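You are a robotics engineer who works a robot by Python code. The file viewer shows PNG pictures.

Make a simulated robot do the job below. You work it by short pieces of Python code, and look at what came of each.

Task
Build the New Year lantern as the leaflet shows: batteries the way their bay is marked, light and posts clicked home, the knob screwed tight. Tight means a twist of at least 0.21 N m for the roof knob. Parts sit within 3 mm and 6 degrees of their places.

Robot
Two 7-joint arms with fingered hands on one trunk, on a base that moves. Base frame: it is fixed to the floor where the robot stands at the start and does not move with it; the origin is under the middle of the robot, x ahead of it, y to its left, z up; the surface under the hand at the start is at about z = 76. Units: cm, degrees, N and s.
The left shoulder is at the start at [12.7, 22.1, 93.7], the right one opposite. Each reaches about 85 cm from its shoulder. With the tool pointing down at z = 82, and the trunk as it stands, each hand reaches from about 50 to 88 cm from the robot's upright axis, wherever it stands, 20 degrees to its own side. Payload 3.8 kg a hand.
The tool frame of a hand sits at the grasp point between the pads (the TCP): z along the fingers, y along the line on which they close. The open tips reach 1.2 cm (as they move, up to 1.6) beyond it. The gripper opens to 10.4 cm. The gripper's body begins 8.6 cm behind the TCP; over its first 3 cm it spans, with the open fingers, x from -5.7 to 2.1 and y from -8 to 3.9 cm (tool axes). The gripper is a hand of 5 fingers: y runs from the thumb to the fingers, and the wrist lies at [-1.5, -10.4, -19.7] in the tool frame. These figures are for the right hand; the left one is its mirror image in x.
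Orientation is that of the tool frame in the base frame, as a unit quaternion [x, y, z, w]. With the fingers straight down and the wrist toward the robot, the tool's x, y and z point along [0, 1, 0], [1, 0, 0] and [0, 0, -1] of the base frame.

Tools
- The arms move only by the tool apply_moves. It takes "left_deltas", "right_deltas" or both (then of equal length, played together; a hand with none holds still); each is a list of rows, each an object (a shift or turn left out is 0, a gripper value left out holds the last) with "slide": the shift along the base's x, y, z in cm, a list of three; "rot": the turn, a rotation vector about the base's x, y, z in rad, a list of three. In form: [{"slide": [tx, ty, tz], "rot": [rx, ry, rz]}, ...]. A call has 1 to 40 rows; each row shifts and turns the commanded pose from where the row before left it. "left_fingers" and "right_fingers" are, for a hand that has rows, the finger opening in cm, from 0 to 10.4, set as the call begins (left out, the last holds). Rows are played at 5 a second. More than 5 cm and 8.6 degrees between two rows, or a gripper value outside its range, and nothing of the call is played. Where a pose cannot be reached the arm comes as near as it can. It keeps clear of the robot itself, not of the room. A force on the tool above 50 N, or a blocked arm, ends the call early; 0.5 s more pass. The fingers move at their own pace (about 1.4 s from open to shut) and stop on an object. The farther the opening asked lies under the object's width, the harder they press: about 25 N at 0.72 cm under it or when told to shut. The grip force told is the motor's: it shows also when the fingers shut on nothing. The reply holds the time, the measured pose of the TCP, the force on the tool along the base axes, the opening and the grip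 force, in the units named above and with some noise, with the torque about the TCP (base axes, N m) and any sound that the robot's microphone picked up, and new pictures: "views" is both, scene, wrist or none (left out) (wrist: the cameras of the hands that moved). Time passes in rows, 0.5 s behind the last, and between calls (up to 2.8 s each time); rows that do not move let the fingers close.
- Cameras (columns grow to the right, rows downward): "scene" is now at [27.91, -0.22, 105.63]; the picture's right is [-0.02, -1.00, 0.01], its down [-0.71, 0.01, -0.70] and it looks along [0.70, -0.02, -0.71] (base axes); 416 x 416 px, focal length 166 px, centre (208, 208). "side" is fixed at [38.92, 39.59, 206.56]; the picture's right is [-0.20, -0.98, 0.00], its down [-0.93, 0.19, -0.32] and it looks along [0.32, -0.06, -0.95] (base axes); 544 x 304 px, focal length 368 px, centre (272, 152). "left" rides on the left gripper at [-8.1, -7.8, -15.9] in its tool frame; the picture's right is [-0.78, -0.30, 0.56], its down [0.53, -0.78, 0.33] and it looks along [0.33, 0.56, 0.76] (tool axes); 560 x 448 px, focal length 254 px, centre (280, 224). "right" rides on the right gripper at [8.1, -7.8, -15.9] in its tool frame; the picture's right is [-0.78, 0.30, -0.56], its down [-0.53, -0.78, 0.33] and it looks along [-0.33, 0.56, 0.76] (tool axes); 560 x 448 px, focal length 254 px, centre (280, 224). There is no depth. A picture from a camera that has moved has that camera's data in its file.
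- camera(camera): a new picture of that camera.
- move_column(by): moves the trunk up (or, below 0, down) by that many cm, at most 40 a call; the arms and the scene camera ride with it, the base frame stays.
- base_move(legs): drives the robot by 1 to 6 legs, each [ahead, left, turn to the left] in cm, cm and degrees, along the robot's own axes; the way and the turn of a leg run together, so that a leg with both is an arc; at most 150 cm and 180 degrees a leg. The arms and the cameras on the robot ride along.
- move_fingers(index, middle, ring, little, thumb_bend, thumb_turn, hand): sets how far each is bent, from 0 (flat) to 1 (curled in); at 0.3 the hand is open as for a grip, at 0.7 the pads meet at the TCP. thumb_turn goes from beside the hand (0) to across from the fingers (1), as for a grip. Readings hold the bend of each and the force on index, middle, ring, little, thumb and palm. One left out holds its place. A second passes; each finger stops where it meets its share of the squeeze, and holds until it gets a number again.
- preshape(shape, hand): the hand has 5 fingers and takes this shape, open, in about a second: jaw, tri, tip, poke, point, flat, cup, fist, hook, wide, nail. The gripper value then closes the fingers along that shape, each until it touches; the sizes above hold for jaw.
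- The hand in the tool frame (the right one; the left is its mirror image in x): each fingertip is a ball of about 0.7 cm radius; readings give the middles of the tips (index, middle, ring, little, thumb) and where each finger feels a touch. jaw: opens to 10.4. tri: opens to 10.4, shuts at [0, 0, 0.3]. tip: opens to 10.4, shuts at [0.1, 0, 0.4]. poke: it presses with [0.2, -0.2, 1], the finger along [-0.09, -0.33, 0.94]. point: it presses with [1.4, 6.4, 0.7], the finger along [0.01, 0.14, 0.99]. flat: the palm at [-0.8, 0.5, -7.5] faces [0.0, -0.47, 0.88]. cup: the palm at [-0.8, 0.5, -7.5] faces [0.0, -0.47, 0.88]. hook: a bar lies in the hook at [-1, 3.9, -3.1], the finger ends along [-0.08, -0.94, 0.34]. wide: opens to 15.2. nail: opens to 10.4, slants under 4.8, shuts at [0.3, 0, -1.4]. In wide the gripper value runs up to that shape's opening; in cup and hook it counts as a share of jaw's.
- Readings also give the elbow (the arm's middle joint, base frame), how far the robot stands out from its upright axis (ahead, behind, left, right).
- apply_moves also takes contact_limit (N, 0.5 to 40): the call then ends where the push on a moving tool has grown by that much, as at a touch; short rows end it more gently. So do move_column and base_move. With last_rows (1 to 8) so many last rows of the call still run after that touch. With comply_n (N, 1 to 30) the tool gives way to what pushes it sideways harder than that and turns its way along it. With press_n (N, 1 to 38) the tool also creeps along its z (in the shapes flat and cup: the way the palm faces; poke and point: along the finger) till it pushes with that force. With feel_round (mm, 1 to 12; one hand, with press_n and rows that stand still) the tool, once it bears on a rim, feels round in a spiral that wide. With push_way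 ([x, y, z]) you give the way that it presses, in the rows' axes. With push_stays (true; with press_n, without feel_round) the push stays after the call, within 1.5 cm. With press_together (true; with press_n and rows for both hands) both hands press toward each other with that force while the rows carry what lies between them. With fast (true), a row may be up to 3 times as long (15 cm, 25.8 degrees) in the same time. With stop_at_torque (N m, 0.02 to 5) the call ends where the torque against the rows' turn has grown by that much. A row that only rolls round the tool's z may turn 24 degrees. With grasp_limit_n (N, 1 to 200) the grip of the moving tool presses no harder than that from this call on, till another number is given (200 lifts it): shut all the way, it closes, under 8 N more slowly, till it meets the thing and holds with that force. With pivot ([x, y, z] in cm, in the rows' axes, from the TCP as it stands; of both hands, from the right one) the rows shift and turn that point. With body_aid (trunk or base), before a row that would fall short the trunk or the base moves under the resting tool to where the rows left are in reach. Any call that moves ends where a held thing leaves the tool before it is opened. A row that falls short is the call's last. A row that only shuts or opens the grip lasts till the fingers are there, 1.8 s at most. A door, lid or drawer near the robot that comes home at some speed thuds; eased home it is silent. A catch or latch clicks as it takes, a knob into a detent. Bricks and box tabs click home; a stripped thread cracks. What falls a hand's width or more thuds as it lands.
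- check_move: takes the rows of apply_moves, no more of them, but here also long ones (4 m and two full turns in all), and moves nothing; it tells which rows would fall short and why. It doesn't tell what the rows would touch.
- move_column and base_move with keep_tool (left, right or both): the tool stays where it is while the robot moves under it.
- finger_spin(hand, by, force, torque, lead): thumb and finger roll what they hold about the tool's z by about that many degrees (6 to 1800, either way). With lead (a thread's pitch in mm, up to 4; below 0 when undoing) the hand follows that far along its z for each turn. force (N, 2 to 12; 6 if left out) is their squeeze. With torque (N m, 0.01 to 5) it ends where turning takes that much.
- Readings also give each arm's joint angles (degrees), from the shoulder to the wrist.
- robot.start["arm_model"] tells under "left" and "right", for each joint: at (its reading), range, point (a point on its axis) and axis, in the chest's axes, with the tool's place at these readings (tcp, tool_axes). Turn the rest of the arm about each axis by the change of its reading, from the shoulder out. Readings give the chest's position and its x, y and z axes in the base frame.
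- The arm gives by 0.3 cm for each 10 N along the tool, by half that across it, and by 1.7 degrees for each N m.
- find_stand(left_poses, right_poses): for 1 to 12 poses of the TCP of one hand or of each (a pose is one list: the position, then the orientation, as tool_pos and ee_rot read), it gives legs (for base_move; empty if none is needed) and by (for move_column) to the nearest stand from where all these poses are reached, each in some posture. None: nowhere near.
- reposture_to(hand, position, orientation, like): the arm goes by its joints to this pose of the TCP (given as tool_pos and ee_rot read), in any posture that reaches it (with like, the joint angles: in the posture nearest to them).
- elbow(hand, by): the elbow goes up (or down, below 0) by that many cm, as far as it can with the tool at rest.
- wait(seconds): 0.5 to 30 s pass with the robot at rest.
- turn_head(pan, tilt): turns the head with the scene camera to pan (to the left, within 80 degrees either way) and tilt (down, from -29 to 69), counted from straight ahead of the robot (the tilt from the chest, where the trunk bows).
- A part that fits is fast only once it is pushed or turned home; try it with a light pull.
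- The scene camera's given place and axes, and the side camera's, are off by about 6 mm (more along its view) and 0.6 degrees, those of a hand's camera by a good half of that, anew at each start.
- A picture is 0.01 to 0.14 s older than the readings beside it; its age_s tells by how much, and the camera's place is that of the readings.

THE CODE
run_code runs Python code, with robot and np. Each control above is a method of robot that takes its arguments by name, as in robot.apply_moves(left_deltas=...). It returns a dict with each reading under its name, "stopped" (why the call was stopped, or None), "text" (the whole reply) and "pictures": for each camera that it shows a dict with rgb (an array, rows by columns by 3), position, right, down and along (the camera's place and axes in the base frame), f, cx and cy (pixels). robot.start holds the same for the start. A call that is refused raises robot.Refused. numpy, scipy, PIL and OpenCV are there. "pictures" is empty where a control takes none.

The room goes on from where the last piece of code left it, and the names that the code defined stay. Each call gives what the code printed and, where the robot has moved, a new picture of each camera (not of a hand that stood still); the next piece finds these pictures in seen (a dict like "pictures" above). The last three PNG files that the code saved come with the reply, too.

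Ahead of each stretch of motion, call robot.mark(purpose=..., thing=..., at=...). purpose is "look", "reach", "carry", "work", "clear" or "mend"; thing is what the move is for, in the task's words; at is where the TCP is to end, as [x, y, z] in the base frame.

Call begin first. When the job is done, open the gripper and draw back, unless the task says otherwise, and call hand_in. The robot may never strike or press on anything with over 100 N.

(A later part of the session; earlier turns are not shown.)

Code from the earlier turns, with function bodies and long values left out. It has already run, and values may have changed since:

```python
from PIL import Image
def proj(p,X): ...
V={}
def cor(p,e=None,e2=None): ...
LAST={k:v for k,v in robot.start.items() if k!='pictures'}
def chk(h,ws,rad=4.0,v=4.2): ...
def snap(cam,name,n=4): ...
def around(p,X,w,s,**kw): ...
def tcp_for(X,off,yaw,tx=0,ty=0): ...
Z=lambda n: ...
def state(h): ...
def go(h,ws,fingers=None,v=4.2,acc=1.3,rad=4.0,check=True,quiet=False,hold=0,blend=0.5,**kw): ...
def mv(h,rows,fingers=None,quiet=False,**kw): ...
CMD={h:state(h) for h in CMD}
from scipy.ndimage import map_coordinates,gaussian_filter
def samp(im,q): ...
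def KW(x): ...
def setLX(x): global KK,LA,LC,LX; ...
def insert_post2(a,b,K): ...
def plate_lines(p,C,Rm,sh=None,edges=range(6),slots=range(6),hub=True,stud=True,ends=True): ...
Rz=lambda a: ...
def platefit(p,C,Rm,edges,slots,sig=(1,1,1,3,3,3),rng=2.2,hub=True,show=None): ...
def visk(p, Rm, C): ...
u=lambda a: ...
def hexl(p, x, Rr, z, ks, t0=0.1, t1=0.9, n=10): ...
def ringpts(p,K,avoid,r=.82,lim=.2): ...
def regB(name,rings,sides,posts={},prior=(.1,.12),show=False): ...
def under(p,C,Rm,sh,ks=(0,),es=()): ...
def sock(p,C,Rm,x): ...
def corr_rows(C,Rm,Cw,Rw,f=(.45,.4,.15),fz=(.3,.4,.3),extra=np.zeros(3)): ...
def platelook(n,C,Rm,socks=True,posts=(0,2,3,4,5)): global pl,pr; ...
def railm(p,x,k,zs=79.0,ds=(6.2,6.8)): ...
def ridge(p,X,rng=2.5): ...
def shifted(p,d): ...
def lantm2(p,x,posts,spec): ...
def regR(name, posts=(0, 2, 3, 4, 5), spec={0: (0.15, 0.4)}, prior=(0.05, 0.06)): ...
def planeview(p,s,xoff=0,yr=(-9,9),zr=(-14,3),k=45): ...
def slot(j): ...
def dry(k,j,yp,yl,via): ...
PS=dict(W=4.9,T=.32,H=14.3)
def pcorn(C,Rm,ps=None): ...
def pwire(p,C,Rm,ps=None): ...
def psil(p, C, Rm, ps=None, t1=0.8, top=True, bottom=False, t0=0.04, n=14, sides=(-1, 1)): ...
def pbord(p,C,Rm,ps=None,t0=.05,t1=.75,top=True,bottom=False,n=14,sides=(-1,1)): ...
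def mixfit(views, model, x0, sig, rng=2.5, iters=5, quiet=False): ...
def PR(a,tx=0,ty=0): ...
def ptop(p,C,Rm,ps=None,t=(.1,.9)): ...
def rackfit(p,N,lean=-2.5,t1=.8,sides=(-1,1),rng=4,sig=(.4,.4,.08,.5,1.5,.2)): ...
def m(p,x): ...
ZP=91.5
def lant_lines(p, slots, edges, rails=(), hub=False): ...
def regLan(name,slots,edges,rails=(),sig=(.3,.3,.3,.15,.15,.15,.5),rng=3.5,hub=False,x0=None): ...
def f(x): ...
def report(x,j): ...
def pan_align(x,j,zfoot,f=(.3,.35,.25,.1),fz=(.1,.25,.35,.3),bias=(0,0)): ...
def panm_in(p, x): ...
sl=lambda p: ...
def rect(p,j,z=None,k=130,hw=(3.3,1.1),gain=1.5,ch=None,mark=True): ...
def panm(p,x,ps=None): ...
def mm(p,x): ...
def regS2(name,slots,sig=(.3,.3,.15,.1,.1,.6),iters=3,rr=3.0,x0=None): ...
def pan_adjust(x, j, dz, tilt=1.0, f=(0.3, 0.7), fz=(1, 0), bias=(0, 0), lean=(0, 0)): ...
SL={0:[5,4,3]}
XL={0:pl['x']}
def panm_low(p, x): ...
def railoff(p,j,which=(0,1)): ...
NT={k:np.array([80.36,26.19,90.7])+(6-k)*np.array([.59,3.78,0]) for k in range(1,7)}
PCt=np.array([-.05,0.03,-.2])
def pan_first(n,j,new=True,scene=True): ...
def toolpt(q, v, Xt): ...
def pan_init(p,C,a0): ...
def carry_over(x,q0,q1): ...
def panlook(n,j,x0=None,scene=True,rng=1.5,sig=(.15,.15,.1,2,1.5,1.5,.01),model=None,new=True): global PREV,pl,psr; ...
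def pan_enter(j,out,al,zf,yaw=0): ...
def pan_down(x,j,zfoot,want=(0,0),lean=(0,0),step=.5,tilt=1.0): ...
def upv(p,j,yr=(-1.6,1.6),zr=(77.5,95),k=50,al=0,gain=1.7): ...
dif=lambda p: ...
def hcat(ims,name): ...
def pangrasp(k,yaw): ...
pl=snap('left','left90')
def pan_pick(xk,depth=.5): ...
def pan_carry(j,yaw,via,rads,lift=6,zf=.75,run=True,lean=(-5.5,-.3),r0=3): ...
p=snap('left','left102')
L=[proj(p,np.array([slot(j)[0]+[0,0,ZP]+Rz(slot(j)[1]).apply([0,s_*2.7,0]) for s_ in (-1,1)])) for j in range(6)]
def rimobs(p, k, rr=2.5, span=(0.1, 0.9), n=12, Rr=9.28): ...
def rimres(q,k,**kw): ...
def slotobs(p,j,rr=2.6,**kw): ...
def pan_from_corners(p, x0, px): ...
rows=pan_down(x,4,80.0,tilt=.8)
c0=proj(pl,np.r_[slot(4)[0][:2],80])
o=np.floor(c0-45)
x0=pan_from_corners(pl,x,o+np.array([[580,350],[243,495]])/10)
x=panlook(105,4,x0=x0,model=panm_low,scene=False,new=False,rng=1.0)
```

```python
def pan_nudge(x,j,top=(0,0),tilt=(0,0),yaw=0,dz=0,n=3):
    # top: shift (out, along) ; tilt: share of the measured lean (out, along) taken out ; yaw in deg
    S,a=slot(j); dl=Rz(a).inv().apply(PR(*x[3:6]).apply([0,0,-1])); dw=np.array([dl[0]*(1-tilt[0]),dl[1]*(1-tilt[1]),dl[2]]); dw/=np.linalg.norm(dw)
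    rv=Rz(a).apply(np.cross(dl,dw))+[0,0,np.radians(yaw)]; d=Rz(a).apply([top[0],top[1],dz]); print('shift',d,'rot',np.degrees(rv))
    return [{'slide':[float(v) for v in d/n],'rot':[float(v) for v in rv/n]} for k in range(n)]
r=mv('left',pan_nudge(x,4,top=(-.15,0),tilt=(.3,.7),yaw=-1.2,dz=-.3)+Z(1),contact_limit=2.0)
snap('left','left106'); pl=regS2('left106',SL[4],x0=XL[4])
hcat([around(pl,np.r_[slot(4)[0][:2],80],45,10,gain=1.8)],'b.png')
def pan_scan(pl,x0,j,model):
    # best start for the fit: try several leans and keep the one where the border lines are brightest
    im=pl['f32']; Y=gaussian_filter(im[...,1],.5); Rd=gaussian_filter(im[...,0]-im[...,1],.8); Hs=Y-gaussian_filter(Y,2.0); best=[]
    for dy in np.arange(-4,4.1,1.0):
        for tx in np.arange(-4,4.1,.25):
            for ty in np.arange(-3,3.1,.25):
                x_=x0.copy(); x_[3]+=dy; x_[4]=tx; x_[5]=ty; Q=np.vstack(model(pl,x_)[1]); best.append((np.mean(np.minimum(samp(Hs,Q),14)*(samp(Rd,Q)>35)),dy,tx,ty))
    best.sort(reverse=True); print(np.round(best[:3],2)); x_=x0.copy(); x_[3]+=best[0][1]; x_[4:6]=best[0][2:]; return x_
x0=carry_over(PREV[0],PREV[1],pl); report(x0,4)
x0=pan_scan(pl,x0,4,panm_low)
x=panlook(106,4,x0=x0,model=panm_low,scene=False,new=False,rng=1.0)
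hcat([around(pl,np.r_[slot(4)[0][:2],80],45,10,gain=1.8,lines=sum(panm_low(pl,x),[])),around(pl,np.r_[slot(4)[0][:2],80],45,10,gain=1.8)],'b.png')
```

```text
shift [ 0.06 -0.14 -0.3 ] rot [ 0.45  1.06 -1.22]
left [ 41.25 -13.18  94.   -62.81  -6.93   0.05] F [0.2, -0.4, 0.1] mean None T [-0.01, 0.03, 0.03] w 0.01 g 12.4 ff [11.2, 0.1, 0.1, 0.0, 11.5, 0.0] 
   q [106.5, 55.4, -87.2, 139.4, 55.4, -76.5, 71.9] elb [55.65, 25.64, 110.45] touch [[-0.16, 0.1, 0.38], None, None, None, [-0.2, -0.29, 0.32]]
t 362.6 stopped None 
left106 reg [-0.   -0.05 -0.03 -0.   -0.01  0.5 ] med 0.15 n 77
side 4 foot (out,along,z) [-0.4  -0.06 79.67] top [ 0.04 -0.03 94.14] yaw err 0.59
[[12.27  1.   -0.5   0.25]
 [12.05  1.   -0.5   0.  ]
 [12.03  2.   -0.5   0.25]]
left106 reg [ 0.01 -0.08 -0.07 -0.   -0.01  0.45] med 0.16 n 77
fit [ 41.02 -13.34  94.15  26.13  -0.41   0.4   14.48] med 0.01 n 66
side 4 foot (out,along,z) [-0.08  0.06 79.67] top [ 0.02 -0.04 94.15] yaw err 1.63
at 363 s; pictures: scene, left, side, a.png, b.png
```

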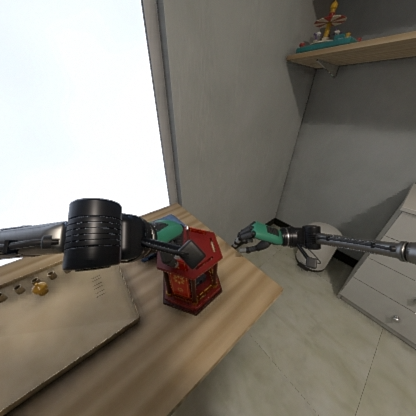

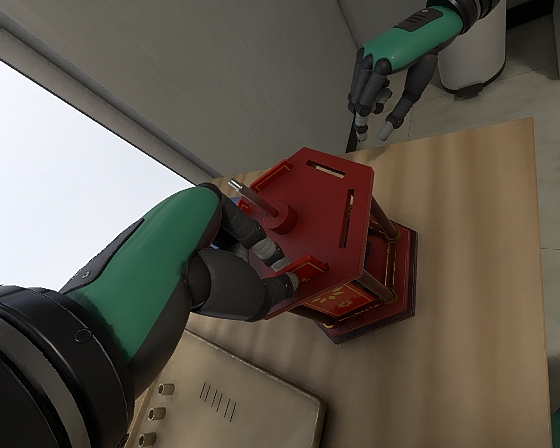

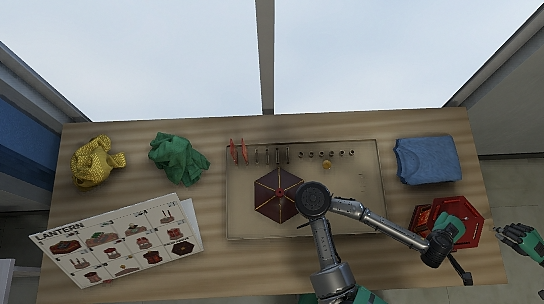

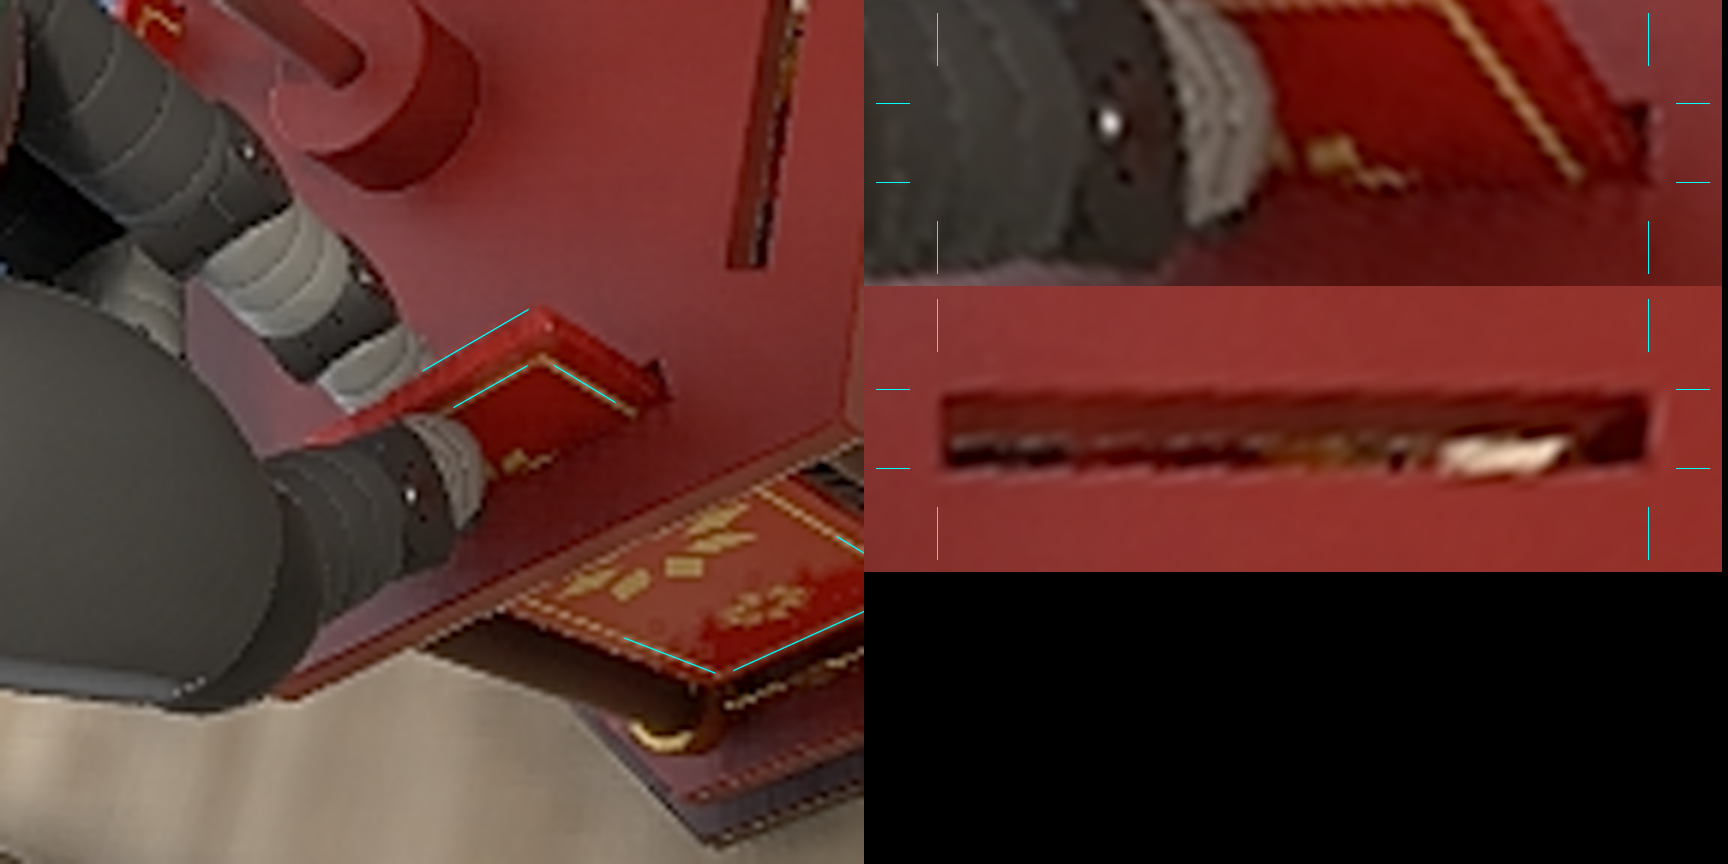

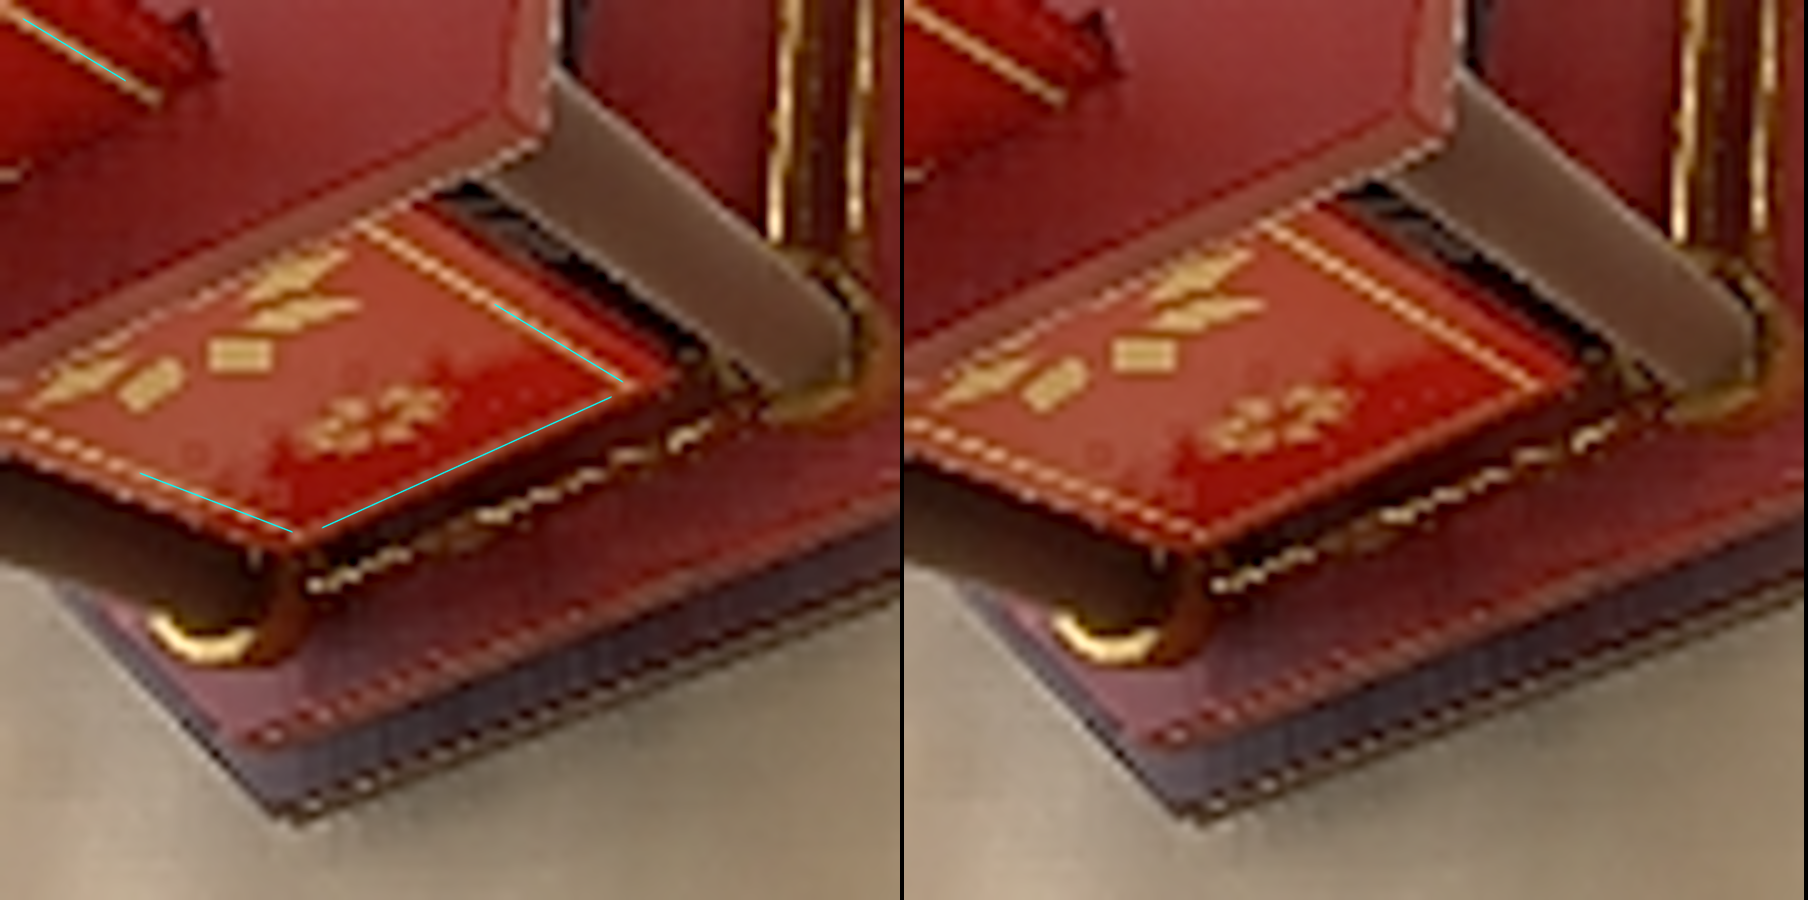

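```python
snap('left','left107'); pl=regS2('left107',SL[4],x0=XL[4])
print(state('left'),CMD['left'],LAST['left_finger forces'],LAST.get('time'))
x0=carry_over(PREV[0],PREV[1],pl)
x=panlook(107,4,x0=x0,model=panm_low,scene=False,new=False,rng=1.0); print(railoff(pl,4,which=(1,)))
```

```text
left107 reg [-0.   -0.05 -0.03 -0.   -0.01  0.49] med 0.14 n 78
[ 41.25 -13.18  94.   -62.81  -6.93   0.05] [ 41.25 -13.18  94.   -62.81  -6.93   0.05] [11.2, 0.1, 0.1, 0.0, 11.5, 0.0] 362.6
left107 reg [ 0.01 -0.08 -0.06 -0.   -0.01  0.47] med 0.15 n 78
fit [ 41.   -13.33  94.18  26.18  -0.45   0.4   14.48] med 0.06 n 66
side 4 foot (out,along,z) [-0.07  0.07 79.7 ] top [ 0.05 -0.03 94.18] yaw err 1.68
[0.02]
at 363 s; pictures: a.png
```

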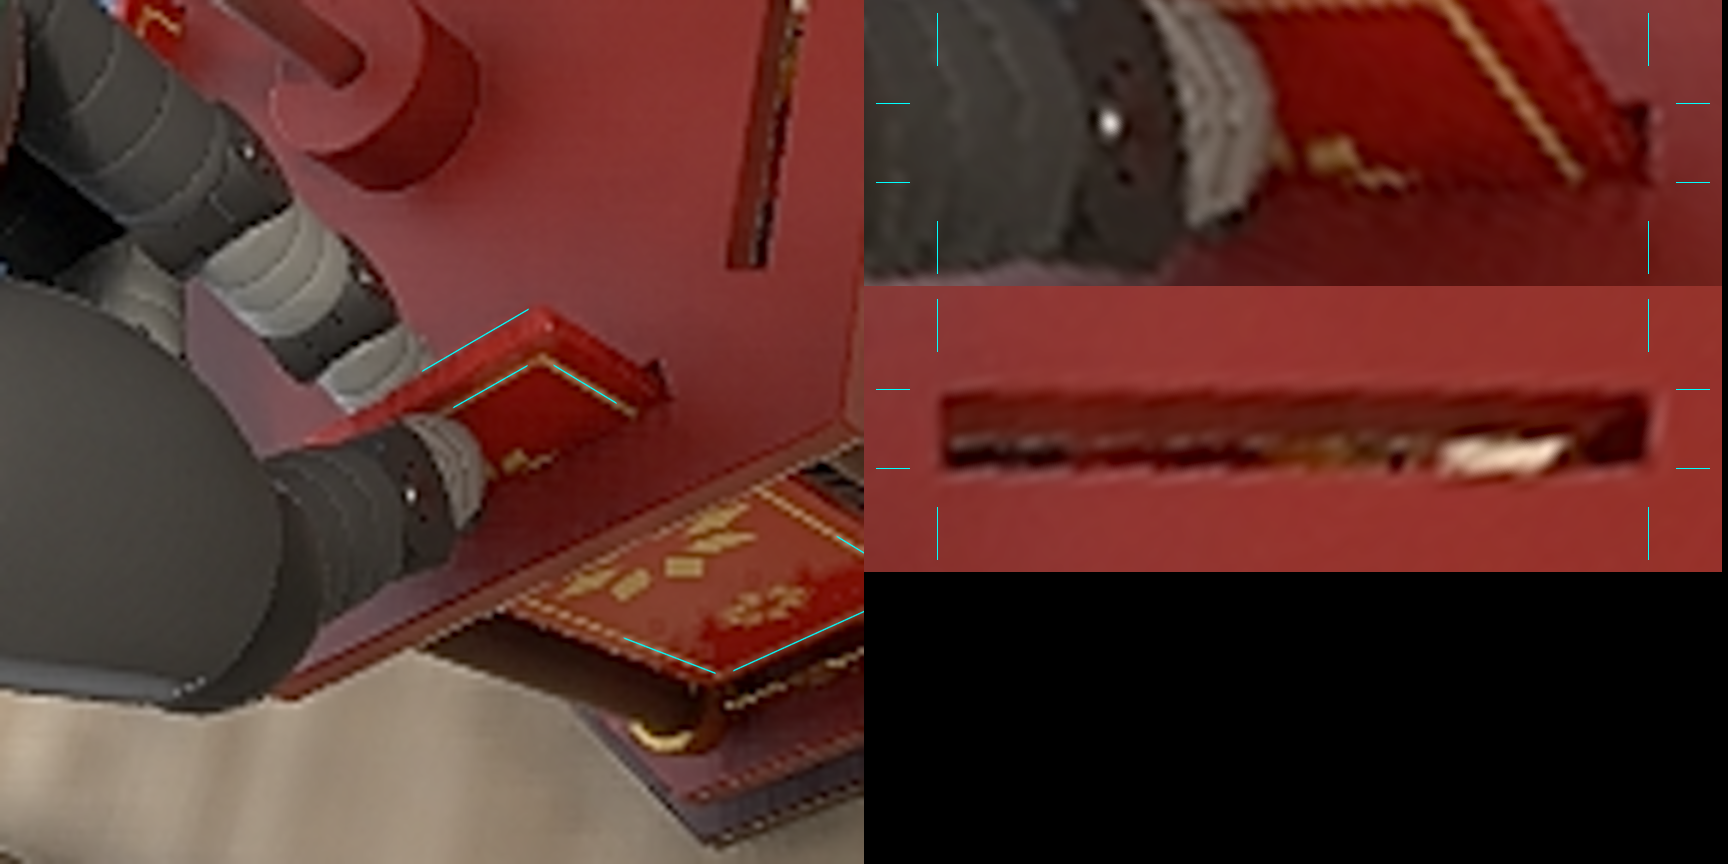

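```python
robot.mark(purpose='carry',thing='panel',at=[41.25,-13.2,93.1])
r=mv('left',pan_nudge(x,4,top=(-.02,0),tilt=(.3,.3),yaw=-1.6,dz=-.45,n=2)+[[0,0,-.2],[0,0,-.15],[0,0,-.12]]+Z(3),contact_limit=2.0)
def panlow(n,j,scan=True):
    global pl
    snap('left',f'left{n}'); snap('right',f'right{n}'); snap('scene',f'scene{n}'); pl=regS2(f'left{n}',SL[j],x0=XL[j])
    x0=carry_over(PREV[0],PREV[1],pl); report(x0,j)
    if scan: x0=pan_scan(pl,x0,j,panm_low)
    x=panlook(n,j,x0=x0,model=panm_low,scene=False,new=False,rng=1.0)
    hcat([around(pl,np.r_[slot(j)[0][:2],80],45,10,gain=1.8,lines=sum(panm_low(pl,x),[])),around(pl,np.r_[slot(j)[0][:2],80],45,10,gain=1.8)],'b.png'); return x
x=panlow(108,4,scan=False)
```

```text
shift [ 0.01 -0.02 -0.45] rot [ 0.17 -0.05 -1.6 ]
left [ 41.34 -13.21  93.07 -64.7   -6.7    0.31] F [-1.2, 0.0, -0.8] mean [0.03, 0.06, -0.55] T [0.03, 0.01, -0.01] w 0.01 g 12.1 ff [11.2, 0.1, 0.1, 0.0, 11.2, 0.1] 
   q [105.3, 56.0, -88.0, 139.3, 54.2, -74.6, 70.1] elb [55.96, 26.05, 110.21] touch [[-0.11, 0.26, 0.38], None, None, None, [-0.15, -0.29, 0.31]]
t 364.6 stopped None 
left108 reg [-0.09  0.02 -0.09 -0.   -0.01  0.53] med 0.14 n 74
side 4 foot (out,along,z) [ 0.01 -0.02 78.8 ] top [ 0.06 -0.03 93.28] yaw err -0.11
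left108 reg [-0.09  0.02 -0.09 -0.   -0.01  0.54] med 0.15 n 74
fit [ 41.02 -13.31  93.29  24.77  -0.16   0.39  14.48] med 0.06 n 66
side 4 foot (out,along,z) [ 0.01  0.05 78.81] top [ 0.05 -0.05 93.29] yaw err 0.27
at 365 s; pictures: scene, left, side, a.png, b.png
```

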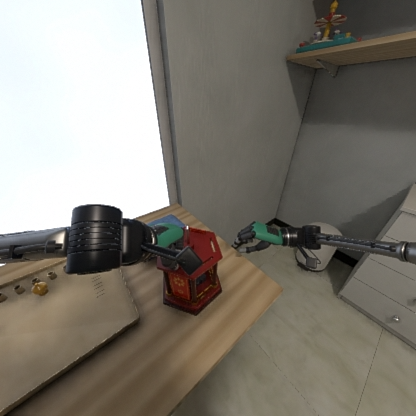

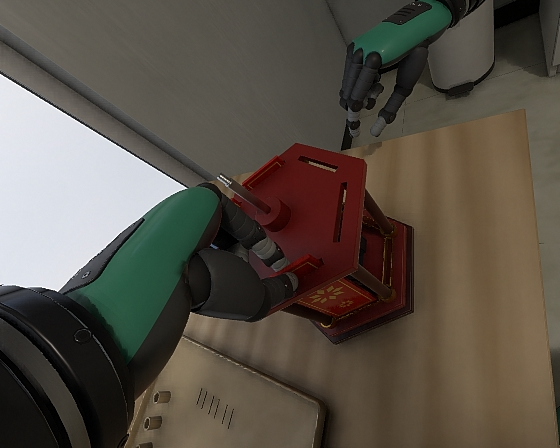

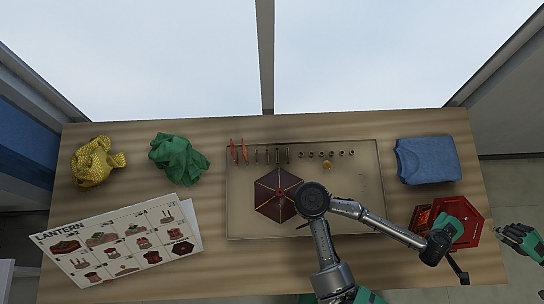

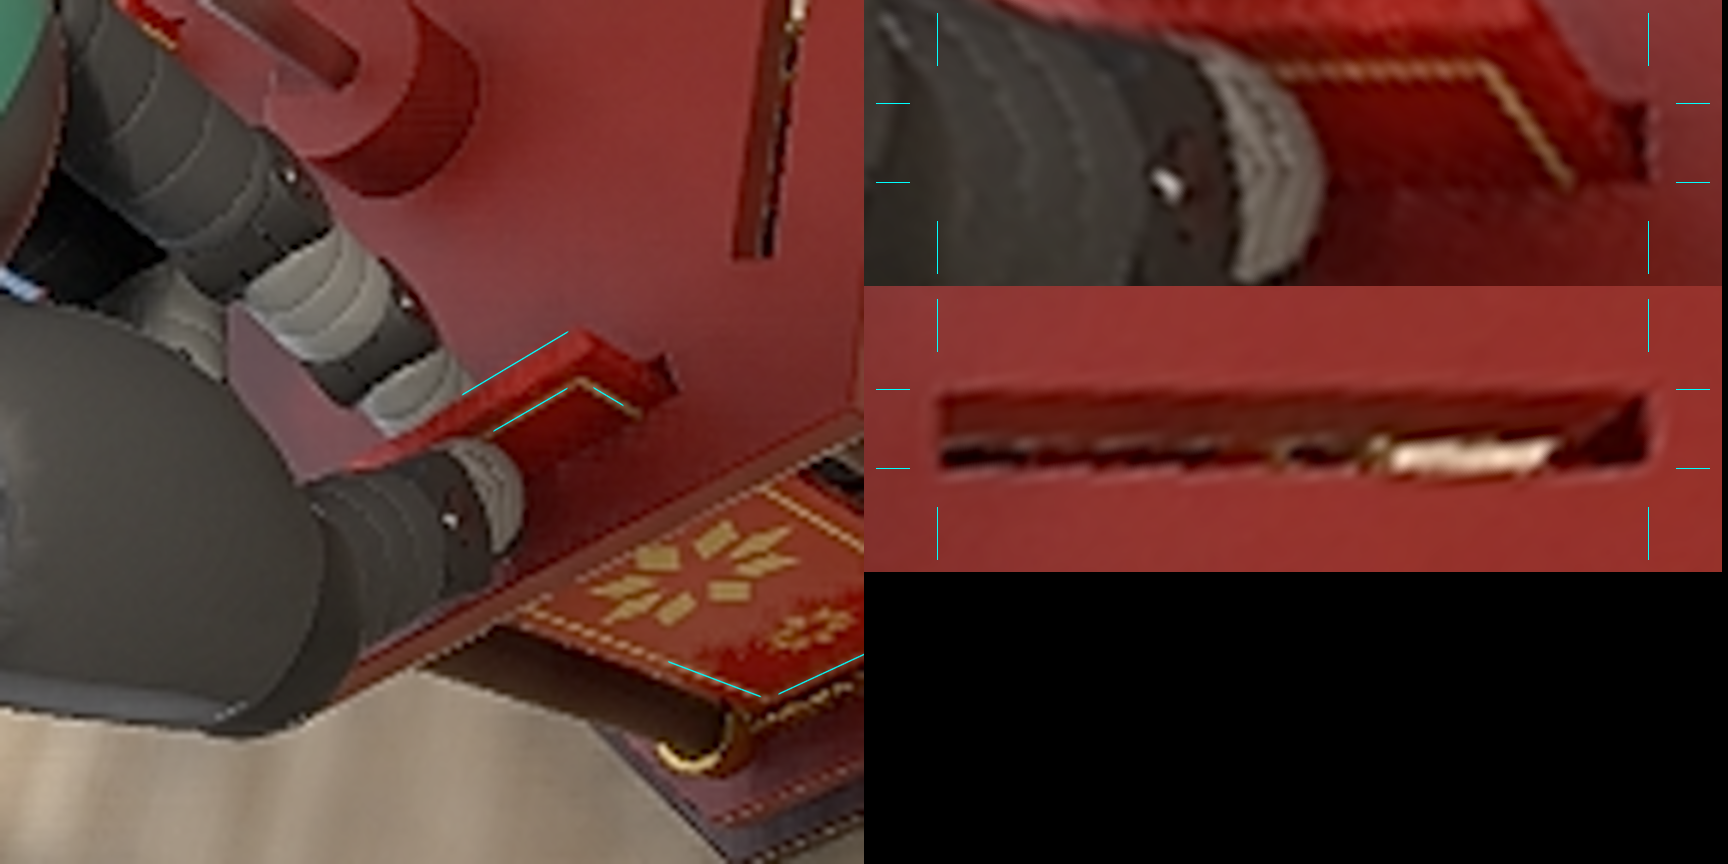

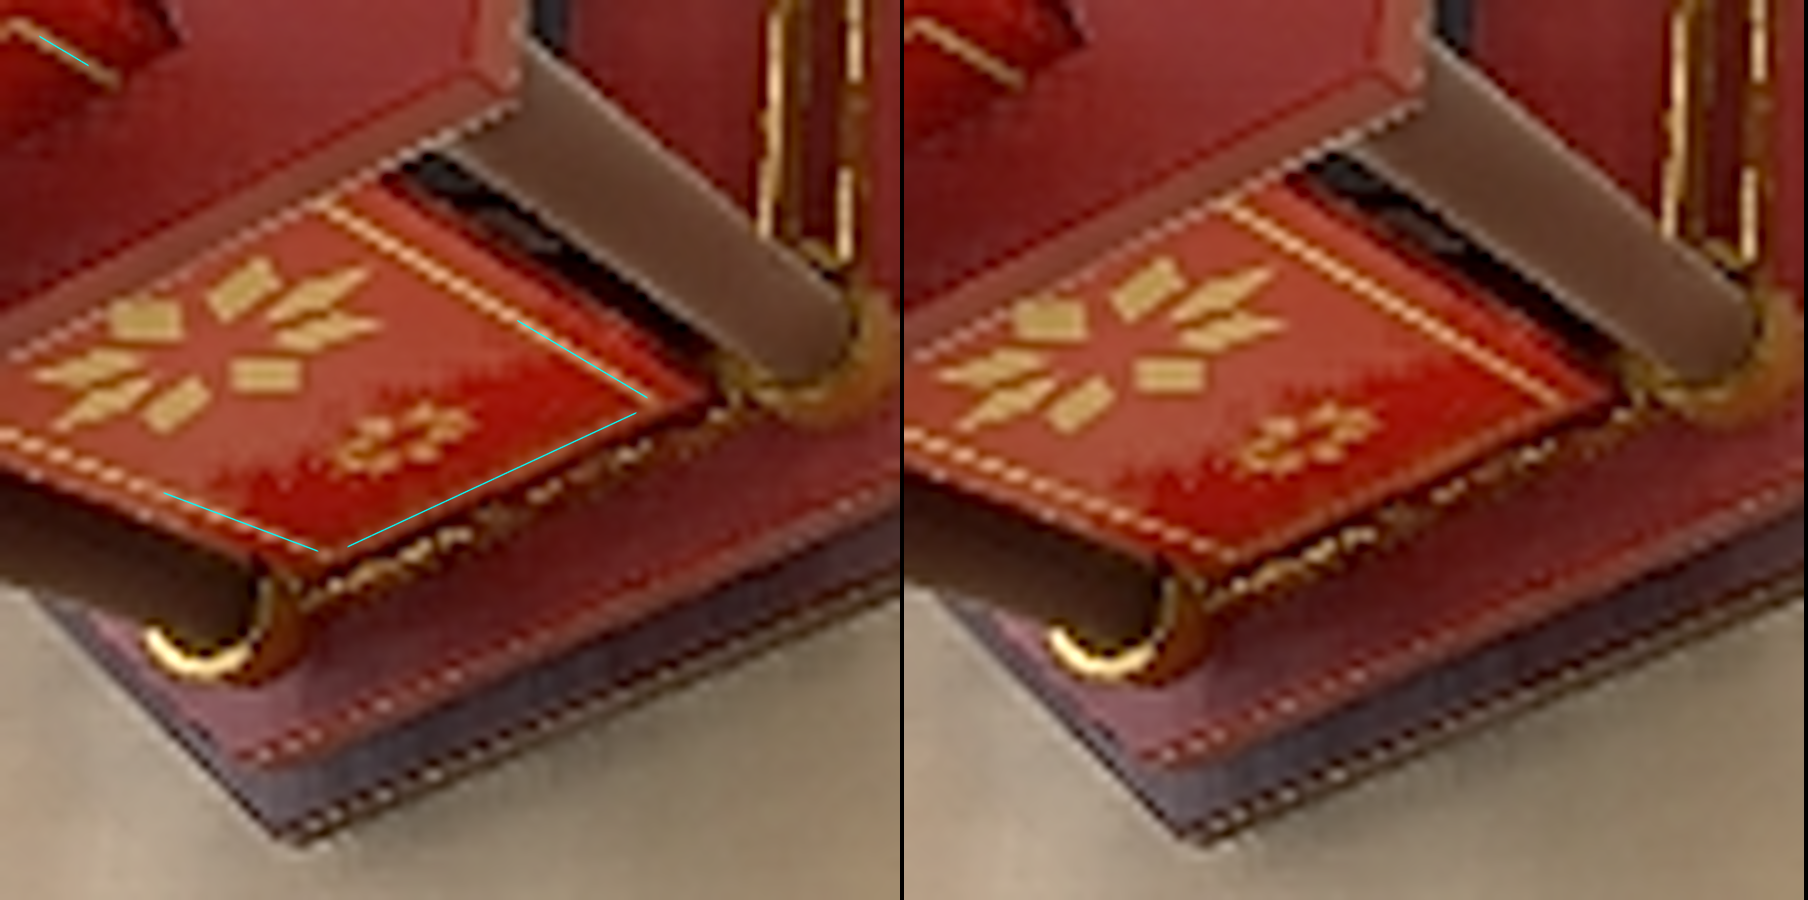

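```python
def pan_release(n,j,x):
    s=state('left'); robot.mark(purpose='clear',thing='panel',at=[float(s[0]),float(s[1]),99.0])
    mv('left',[[0,0,0],[0,0,0.05],[0,0,.15]],fingers=1.7,quiet=True)
    x0=x.copy(); x0[2]=92.78; return panlook(n,j,x0=x0,model=panm_low,scene=False)
x=pan_release(109,4,x)
assert abs(x[2]-92.76)<.15
g=tcp_for(NT[2]+[-.2,.03,-.5],[-.05,0.05,.35],84,-3.5,-.3)
robot.mark(purpose='reach',thing='panel',at=[float(v) for v in g[:3]])
c=CMD['left'].copy()
r=go('left',[c+[0,0,6,0,0,0],[52,1,101,-40,-4.4,0],[76,26,98,50,-4.4,0],g+[0,0,5,0,0,0],g+[0,0,2.0,0,0,0]],rad=[3,10,12,2],v=4.4,hold=3,blend=0)
p=snap('left','left110')
xk,L=rackfit(p,NT[2]+[-.2,.03,0],sides=(-1,1))
hcat([around(p,NT[2]-[0,0,4],80,6,lines=L,gain=1.2),around(p,NT[2]-[0,0,4],80,6,gain=1.2)],'b.png')
```

```text
left109 reg [ 0.01 -0.03 -0.08  0.   -0.01  0.53] med 0.15 n 73
fit [ 41.03 -13.4   92.79  24.79  -0.01   0.48  14.48] med 0.08 n 42
side 4 foot (out,along,z) [-0.03  0.09 78.32] top [-0.03 -0.03 92.79] yaw err 0.29
Traceback (most recent call last):
  File "code212", line 10, in <module>
    r=go('left',[c+[0,0,6,0,0,0],[52,1,101,-40,-4.4,0],[76,26,98,50,-4.4,0],g+[0,0,5,0,0,0],g+[0,0,2.0,0,0,0]],rad=[3,10,12,2],v=4.4,hold=3,blend=0)
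  File "code37", line 8, in go
    if 'every row is in reach' not in c['text']: raise RuntimeError(c['text'])
                                                 ^^^^^^^^^^^^^^^^^^^^^^^^^^^^^
RuntimeError: left hand would fall short: row 6, 7 (row 6: joint 4 at its end (1 is at the shoulder); short by 2.2 cm and 3.0 degrees; another posture of the arm reaches the last pose; with body_aid the robot looks for a place from which the rows are in reach)
left fingertips at the last pose, as now bent (base frame): [[82.7, 42.9, 92.3], [81.6, 40.6, 97.3], [79.9, 40.5, 98.0], [78.7, 40.4, 98.7], [82.3, 39.6, 92.2]]
at 366 s; pictures: scene, left, side, a.png
```

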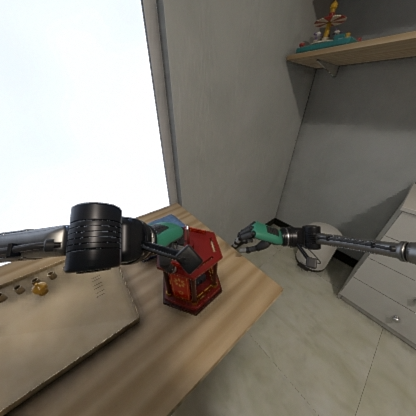

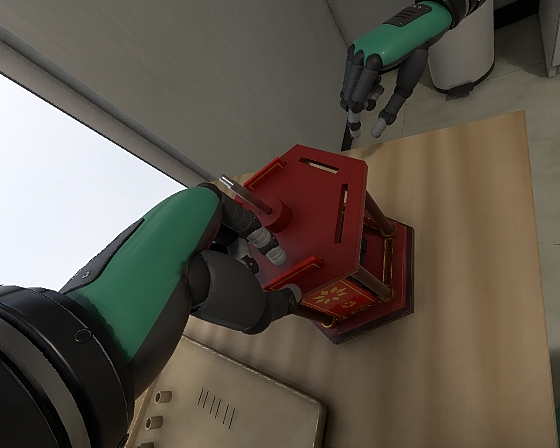

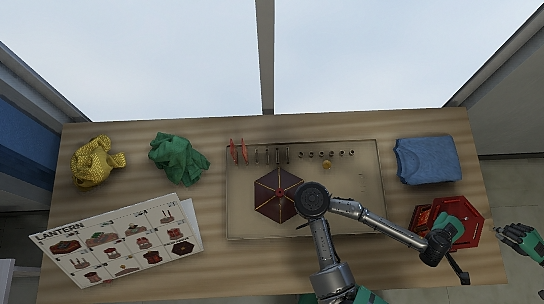

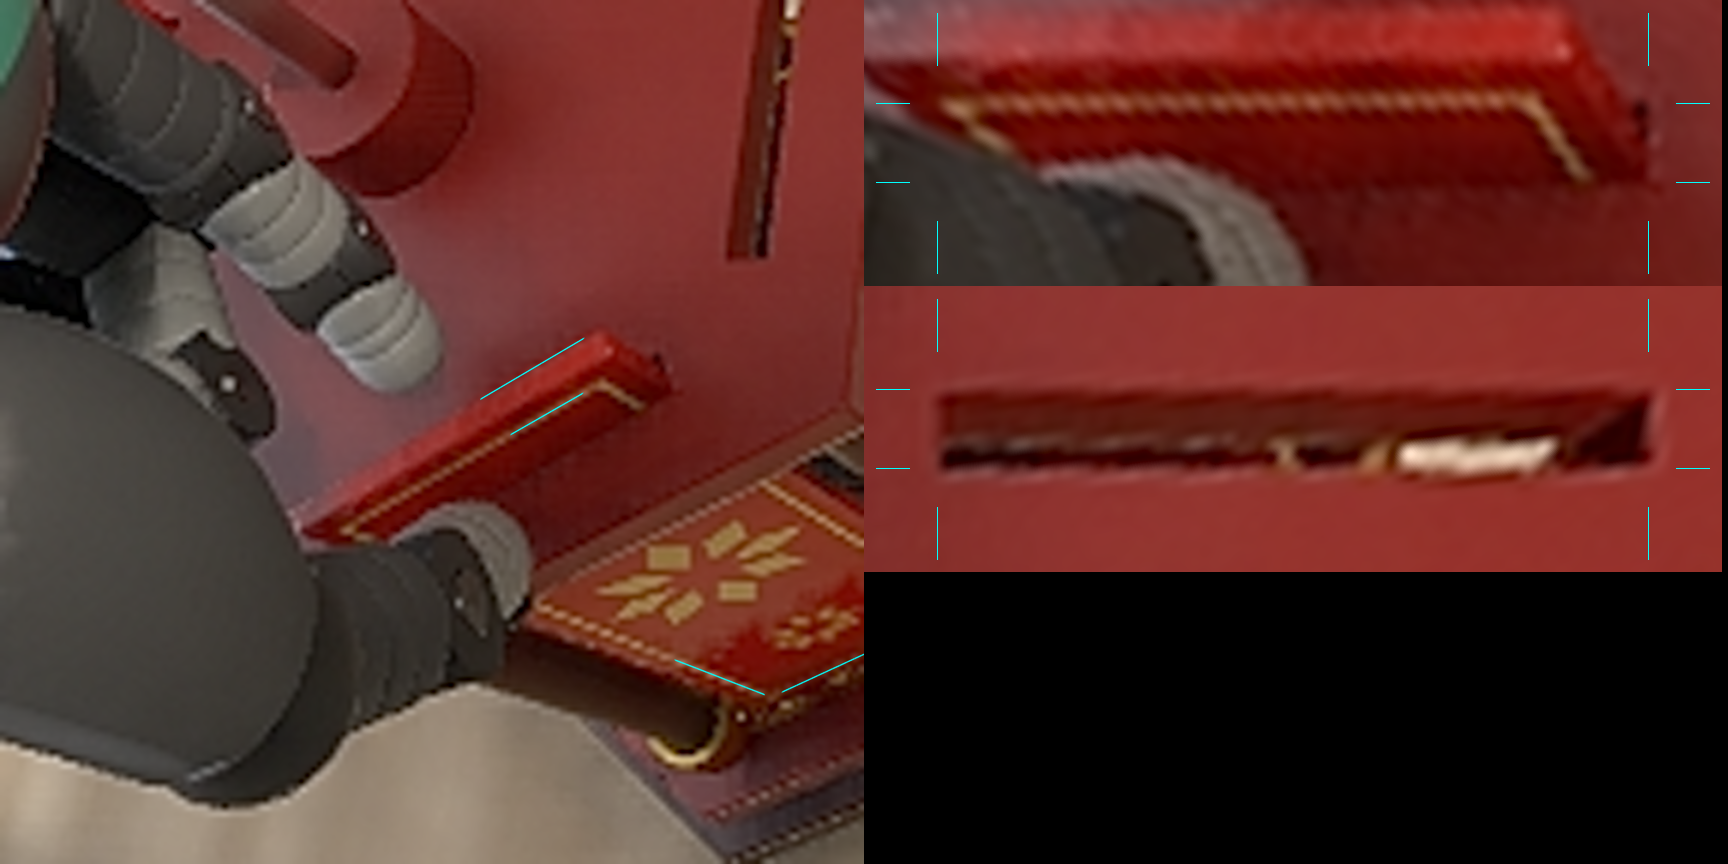

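```python
ws=[c+[0,0,7,0,0,0],[63,0,102,-45,-4.4,0],[78,26,98,50,-4.4,0],g+[0,0,5,0,0,0],g+[0,0,2.0,0,0,0]]
r=go('left',ws,rad=[2.5,10,12,2],v=4.4,hold=3,blend=0)
p=snap('left','left110')
xk,L=rackfit(p,NT[2]+[-.2,.03,0],sides=(-1,1))
hcat([around(p,NT[2]-[0,0,4],80,6,lines=L,gain=1.2),around(p,NT[2]-[0,0,4],80,6,gain=1.2)],'b.png')
```

```text
err [ 0.17 -0.23  0.18  0.01 -0.3  -0.05]
left [82.64 41.04 92.73 84.01 -3.8  -0.35] F [0.5, 0.0, -0.1] mean [0.1, -0.05, -0.04] T [-0.02, 0.01, 0.03] w 1.83 g 0.0 ff [0.1, 0.0, 0.1, 0.1, 0.0, 0.1] 
   q [92.7, 90.8, -76.4, 72.2, 49.3, -107.1, 104.2] elb [49.55, 42.33, 109.46] touch None
t 372.7 stopped None 
fit [82.55 41.49 90.73 -8.55 -2.52 -0.04] med 0.13 n 72
at 373 s; pictures: scene, left, side, b.png
```

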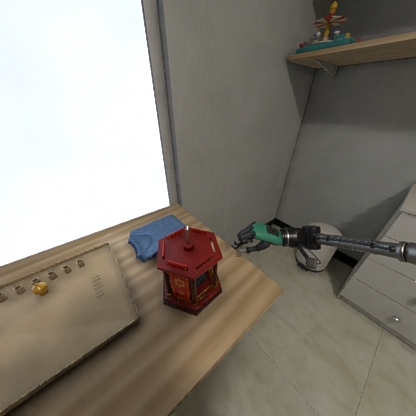

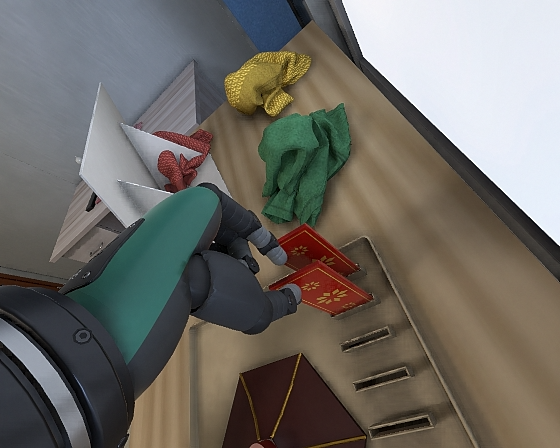

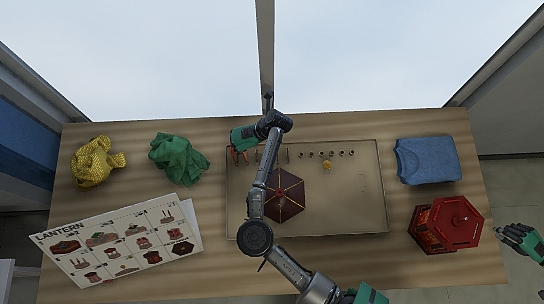

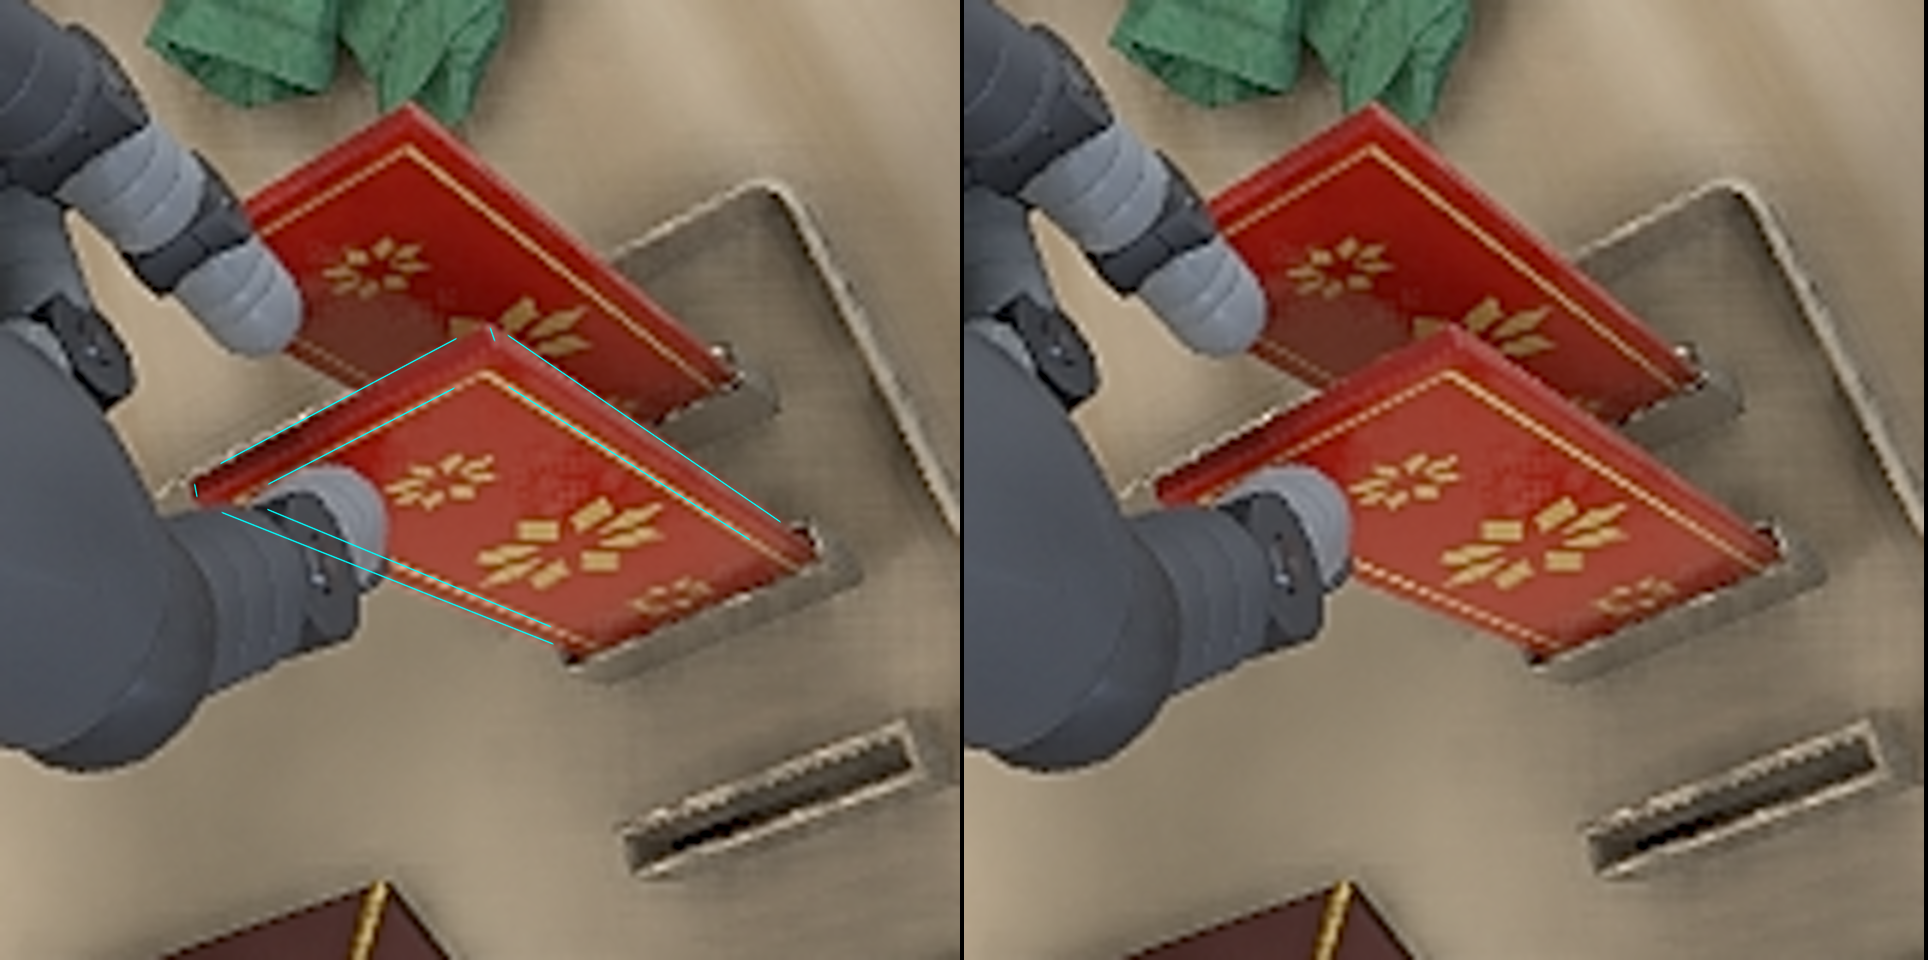

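```python
z0=pan_pick(xk,.5)
S,a=slot(3); w=tcp_for([S[0],S[1],ZP+.65+PS['H']],PCt,-2,-6,0); c=CMD['left'].copy()
ws=[c+[0,0,6,0,0,0],[78,27,101,58,-4.4,0],[60,6,108.3,18,-4.4,0],[39.5,-12.5,108.3,0,-5.5,0],w+[0,0,1.6,0,0,0],w]
chk('left',ws+[w+[0,0,-14,0,0,0]],rad=[2.5,8,10,5,1,.5])
```

```text
[82.3  41.63 90.57 84.03 -3.8  -0.31] 0.13 [10.4, 0.1, 0.0, 0.0, 10.5, 0.0] [[-0.24, 0.12, 0.29], None, None, None, [-0.04, -0.24, 0.26]] [-0.19, 0.52, 0.4] [-0.02, -0.79, 0.23]
24 rows: left hand would fall short: row 18, 19, 20, 21 (row 18: joint 2, 6 at its end (1 is at the shoulder); short by 2.2 cm and 1.0 degrees; another posture of the arm reaches the last pose; with body_aid the robot looks for a place from which the rows are in reach) [ 41.78 -10.54 108.29   2.    -5.39   0.  ]
at 376 s; pictures: scene, left, side
```

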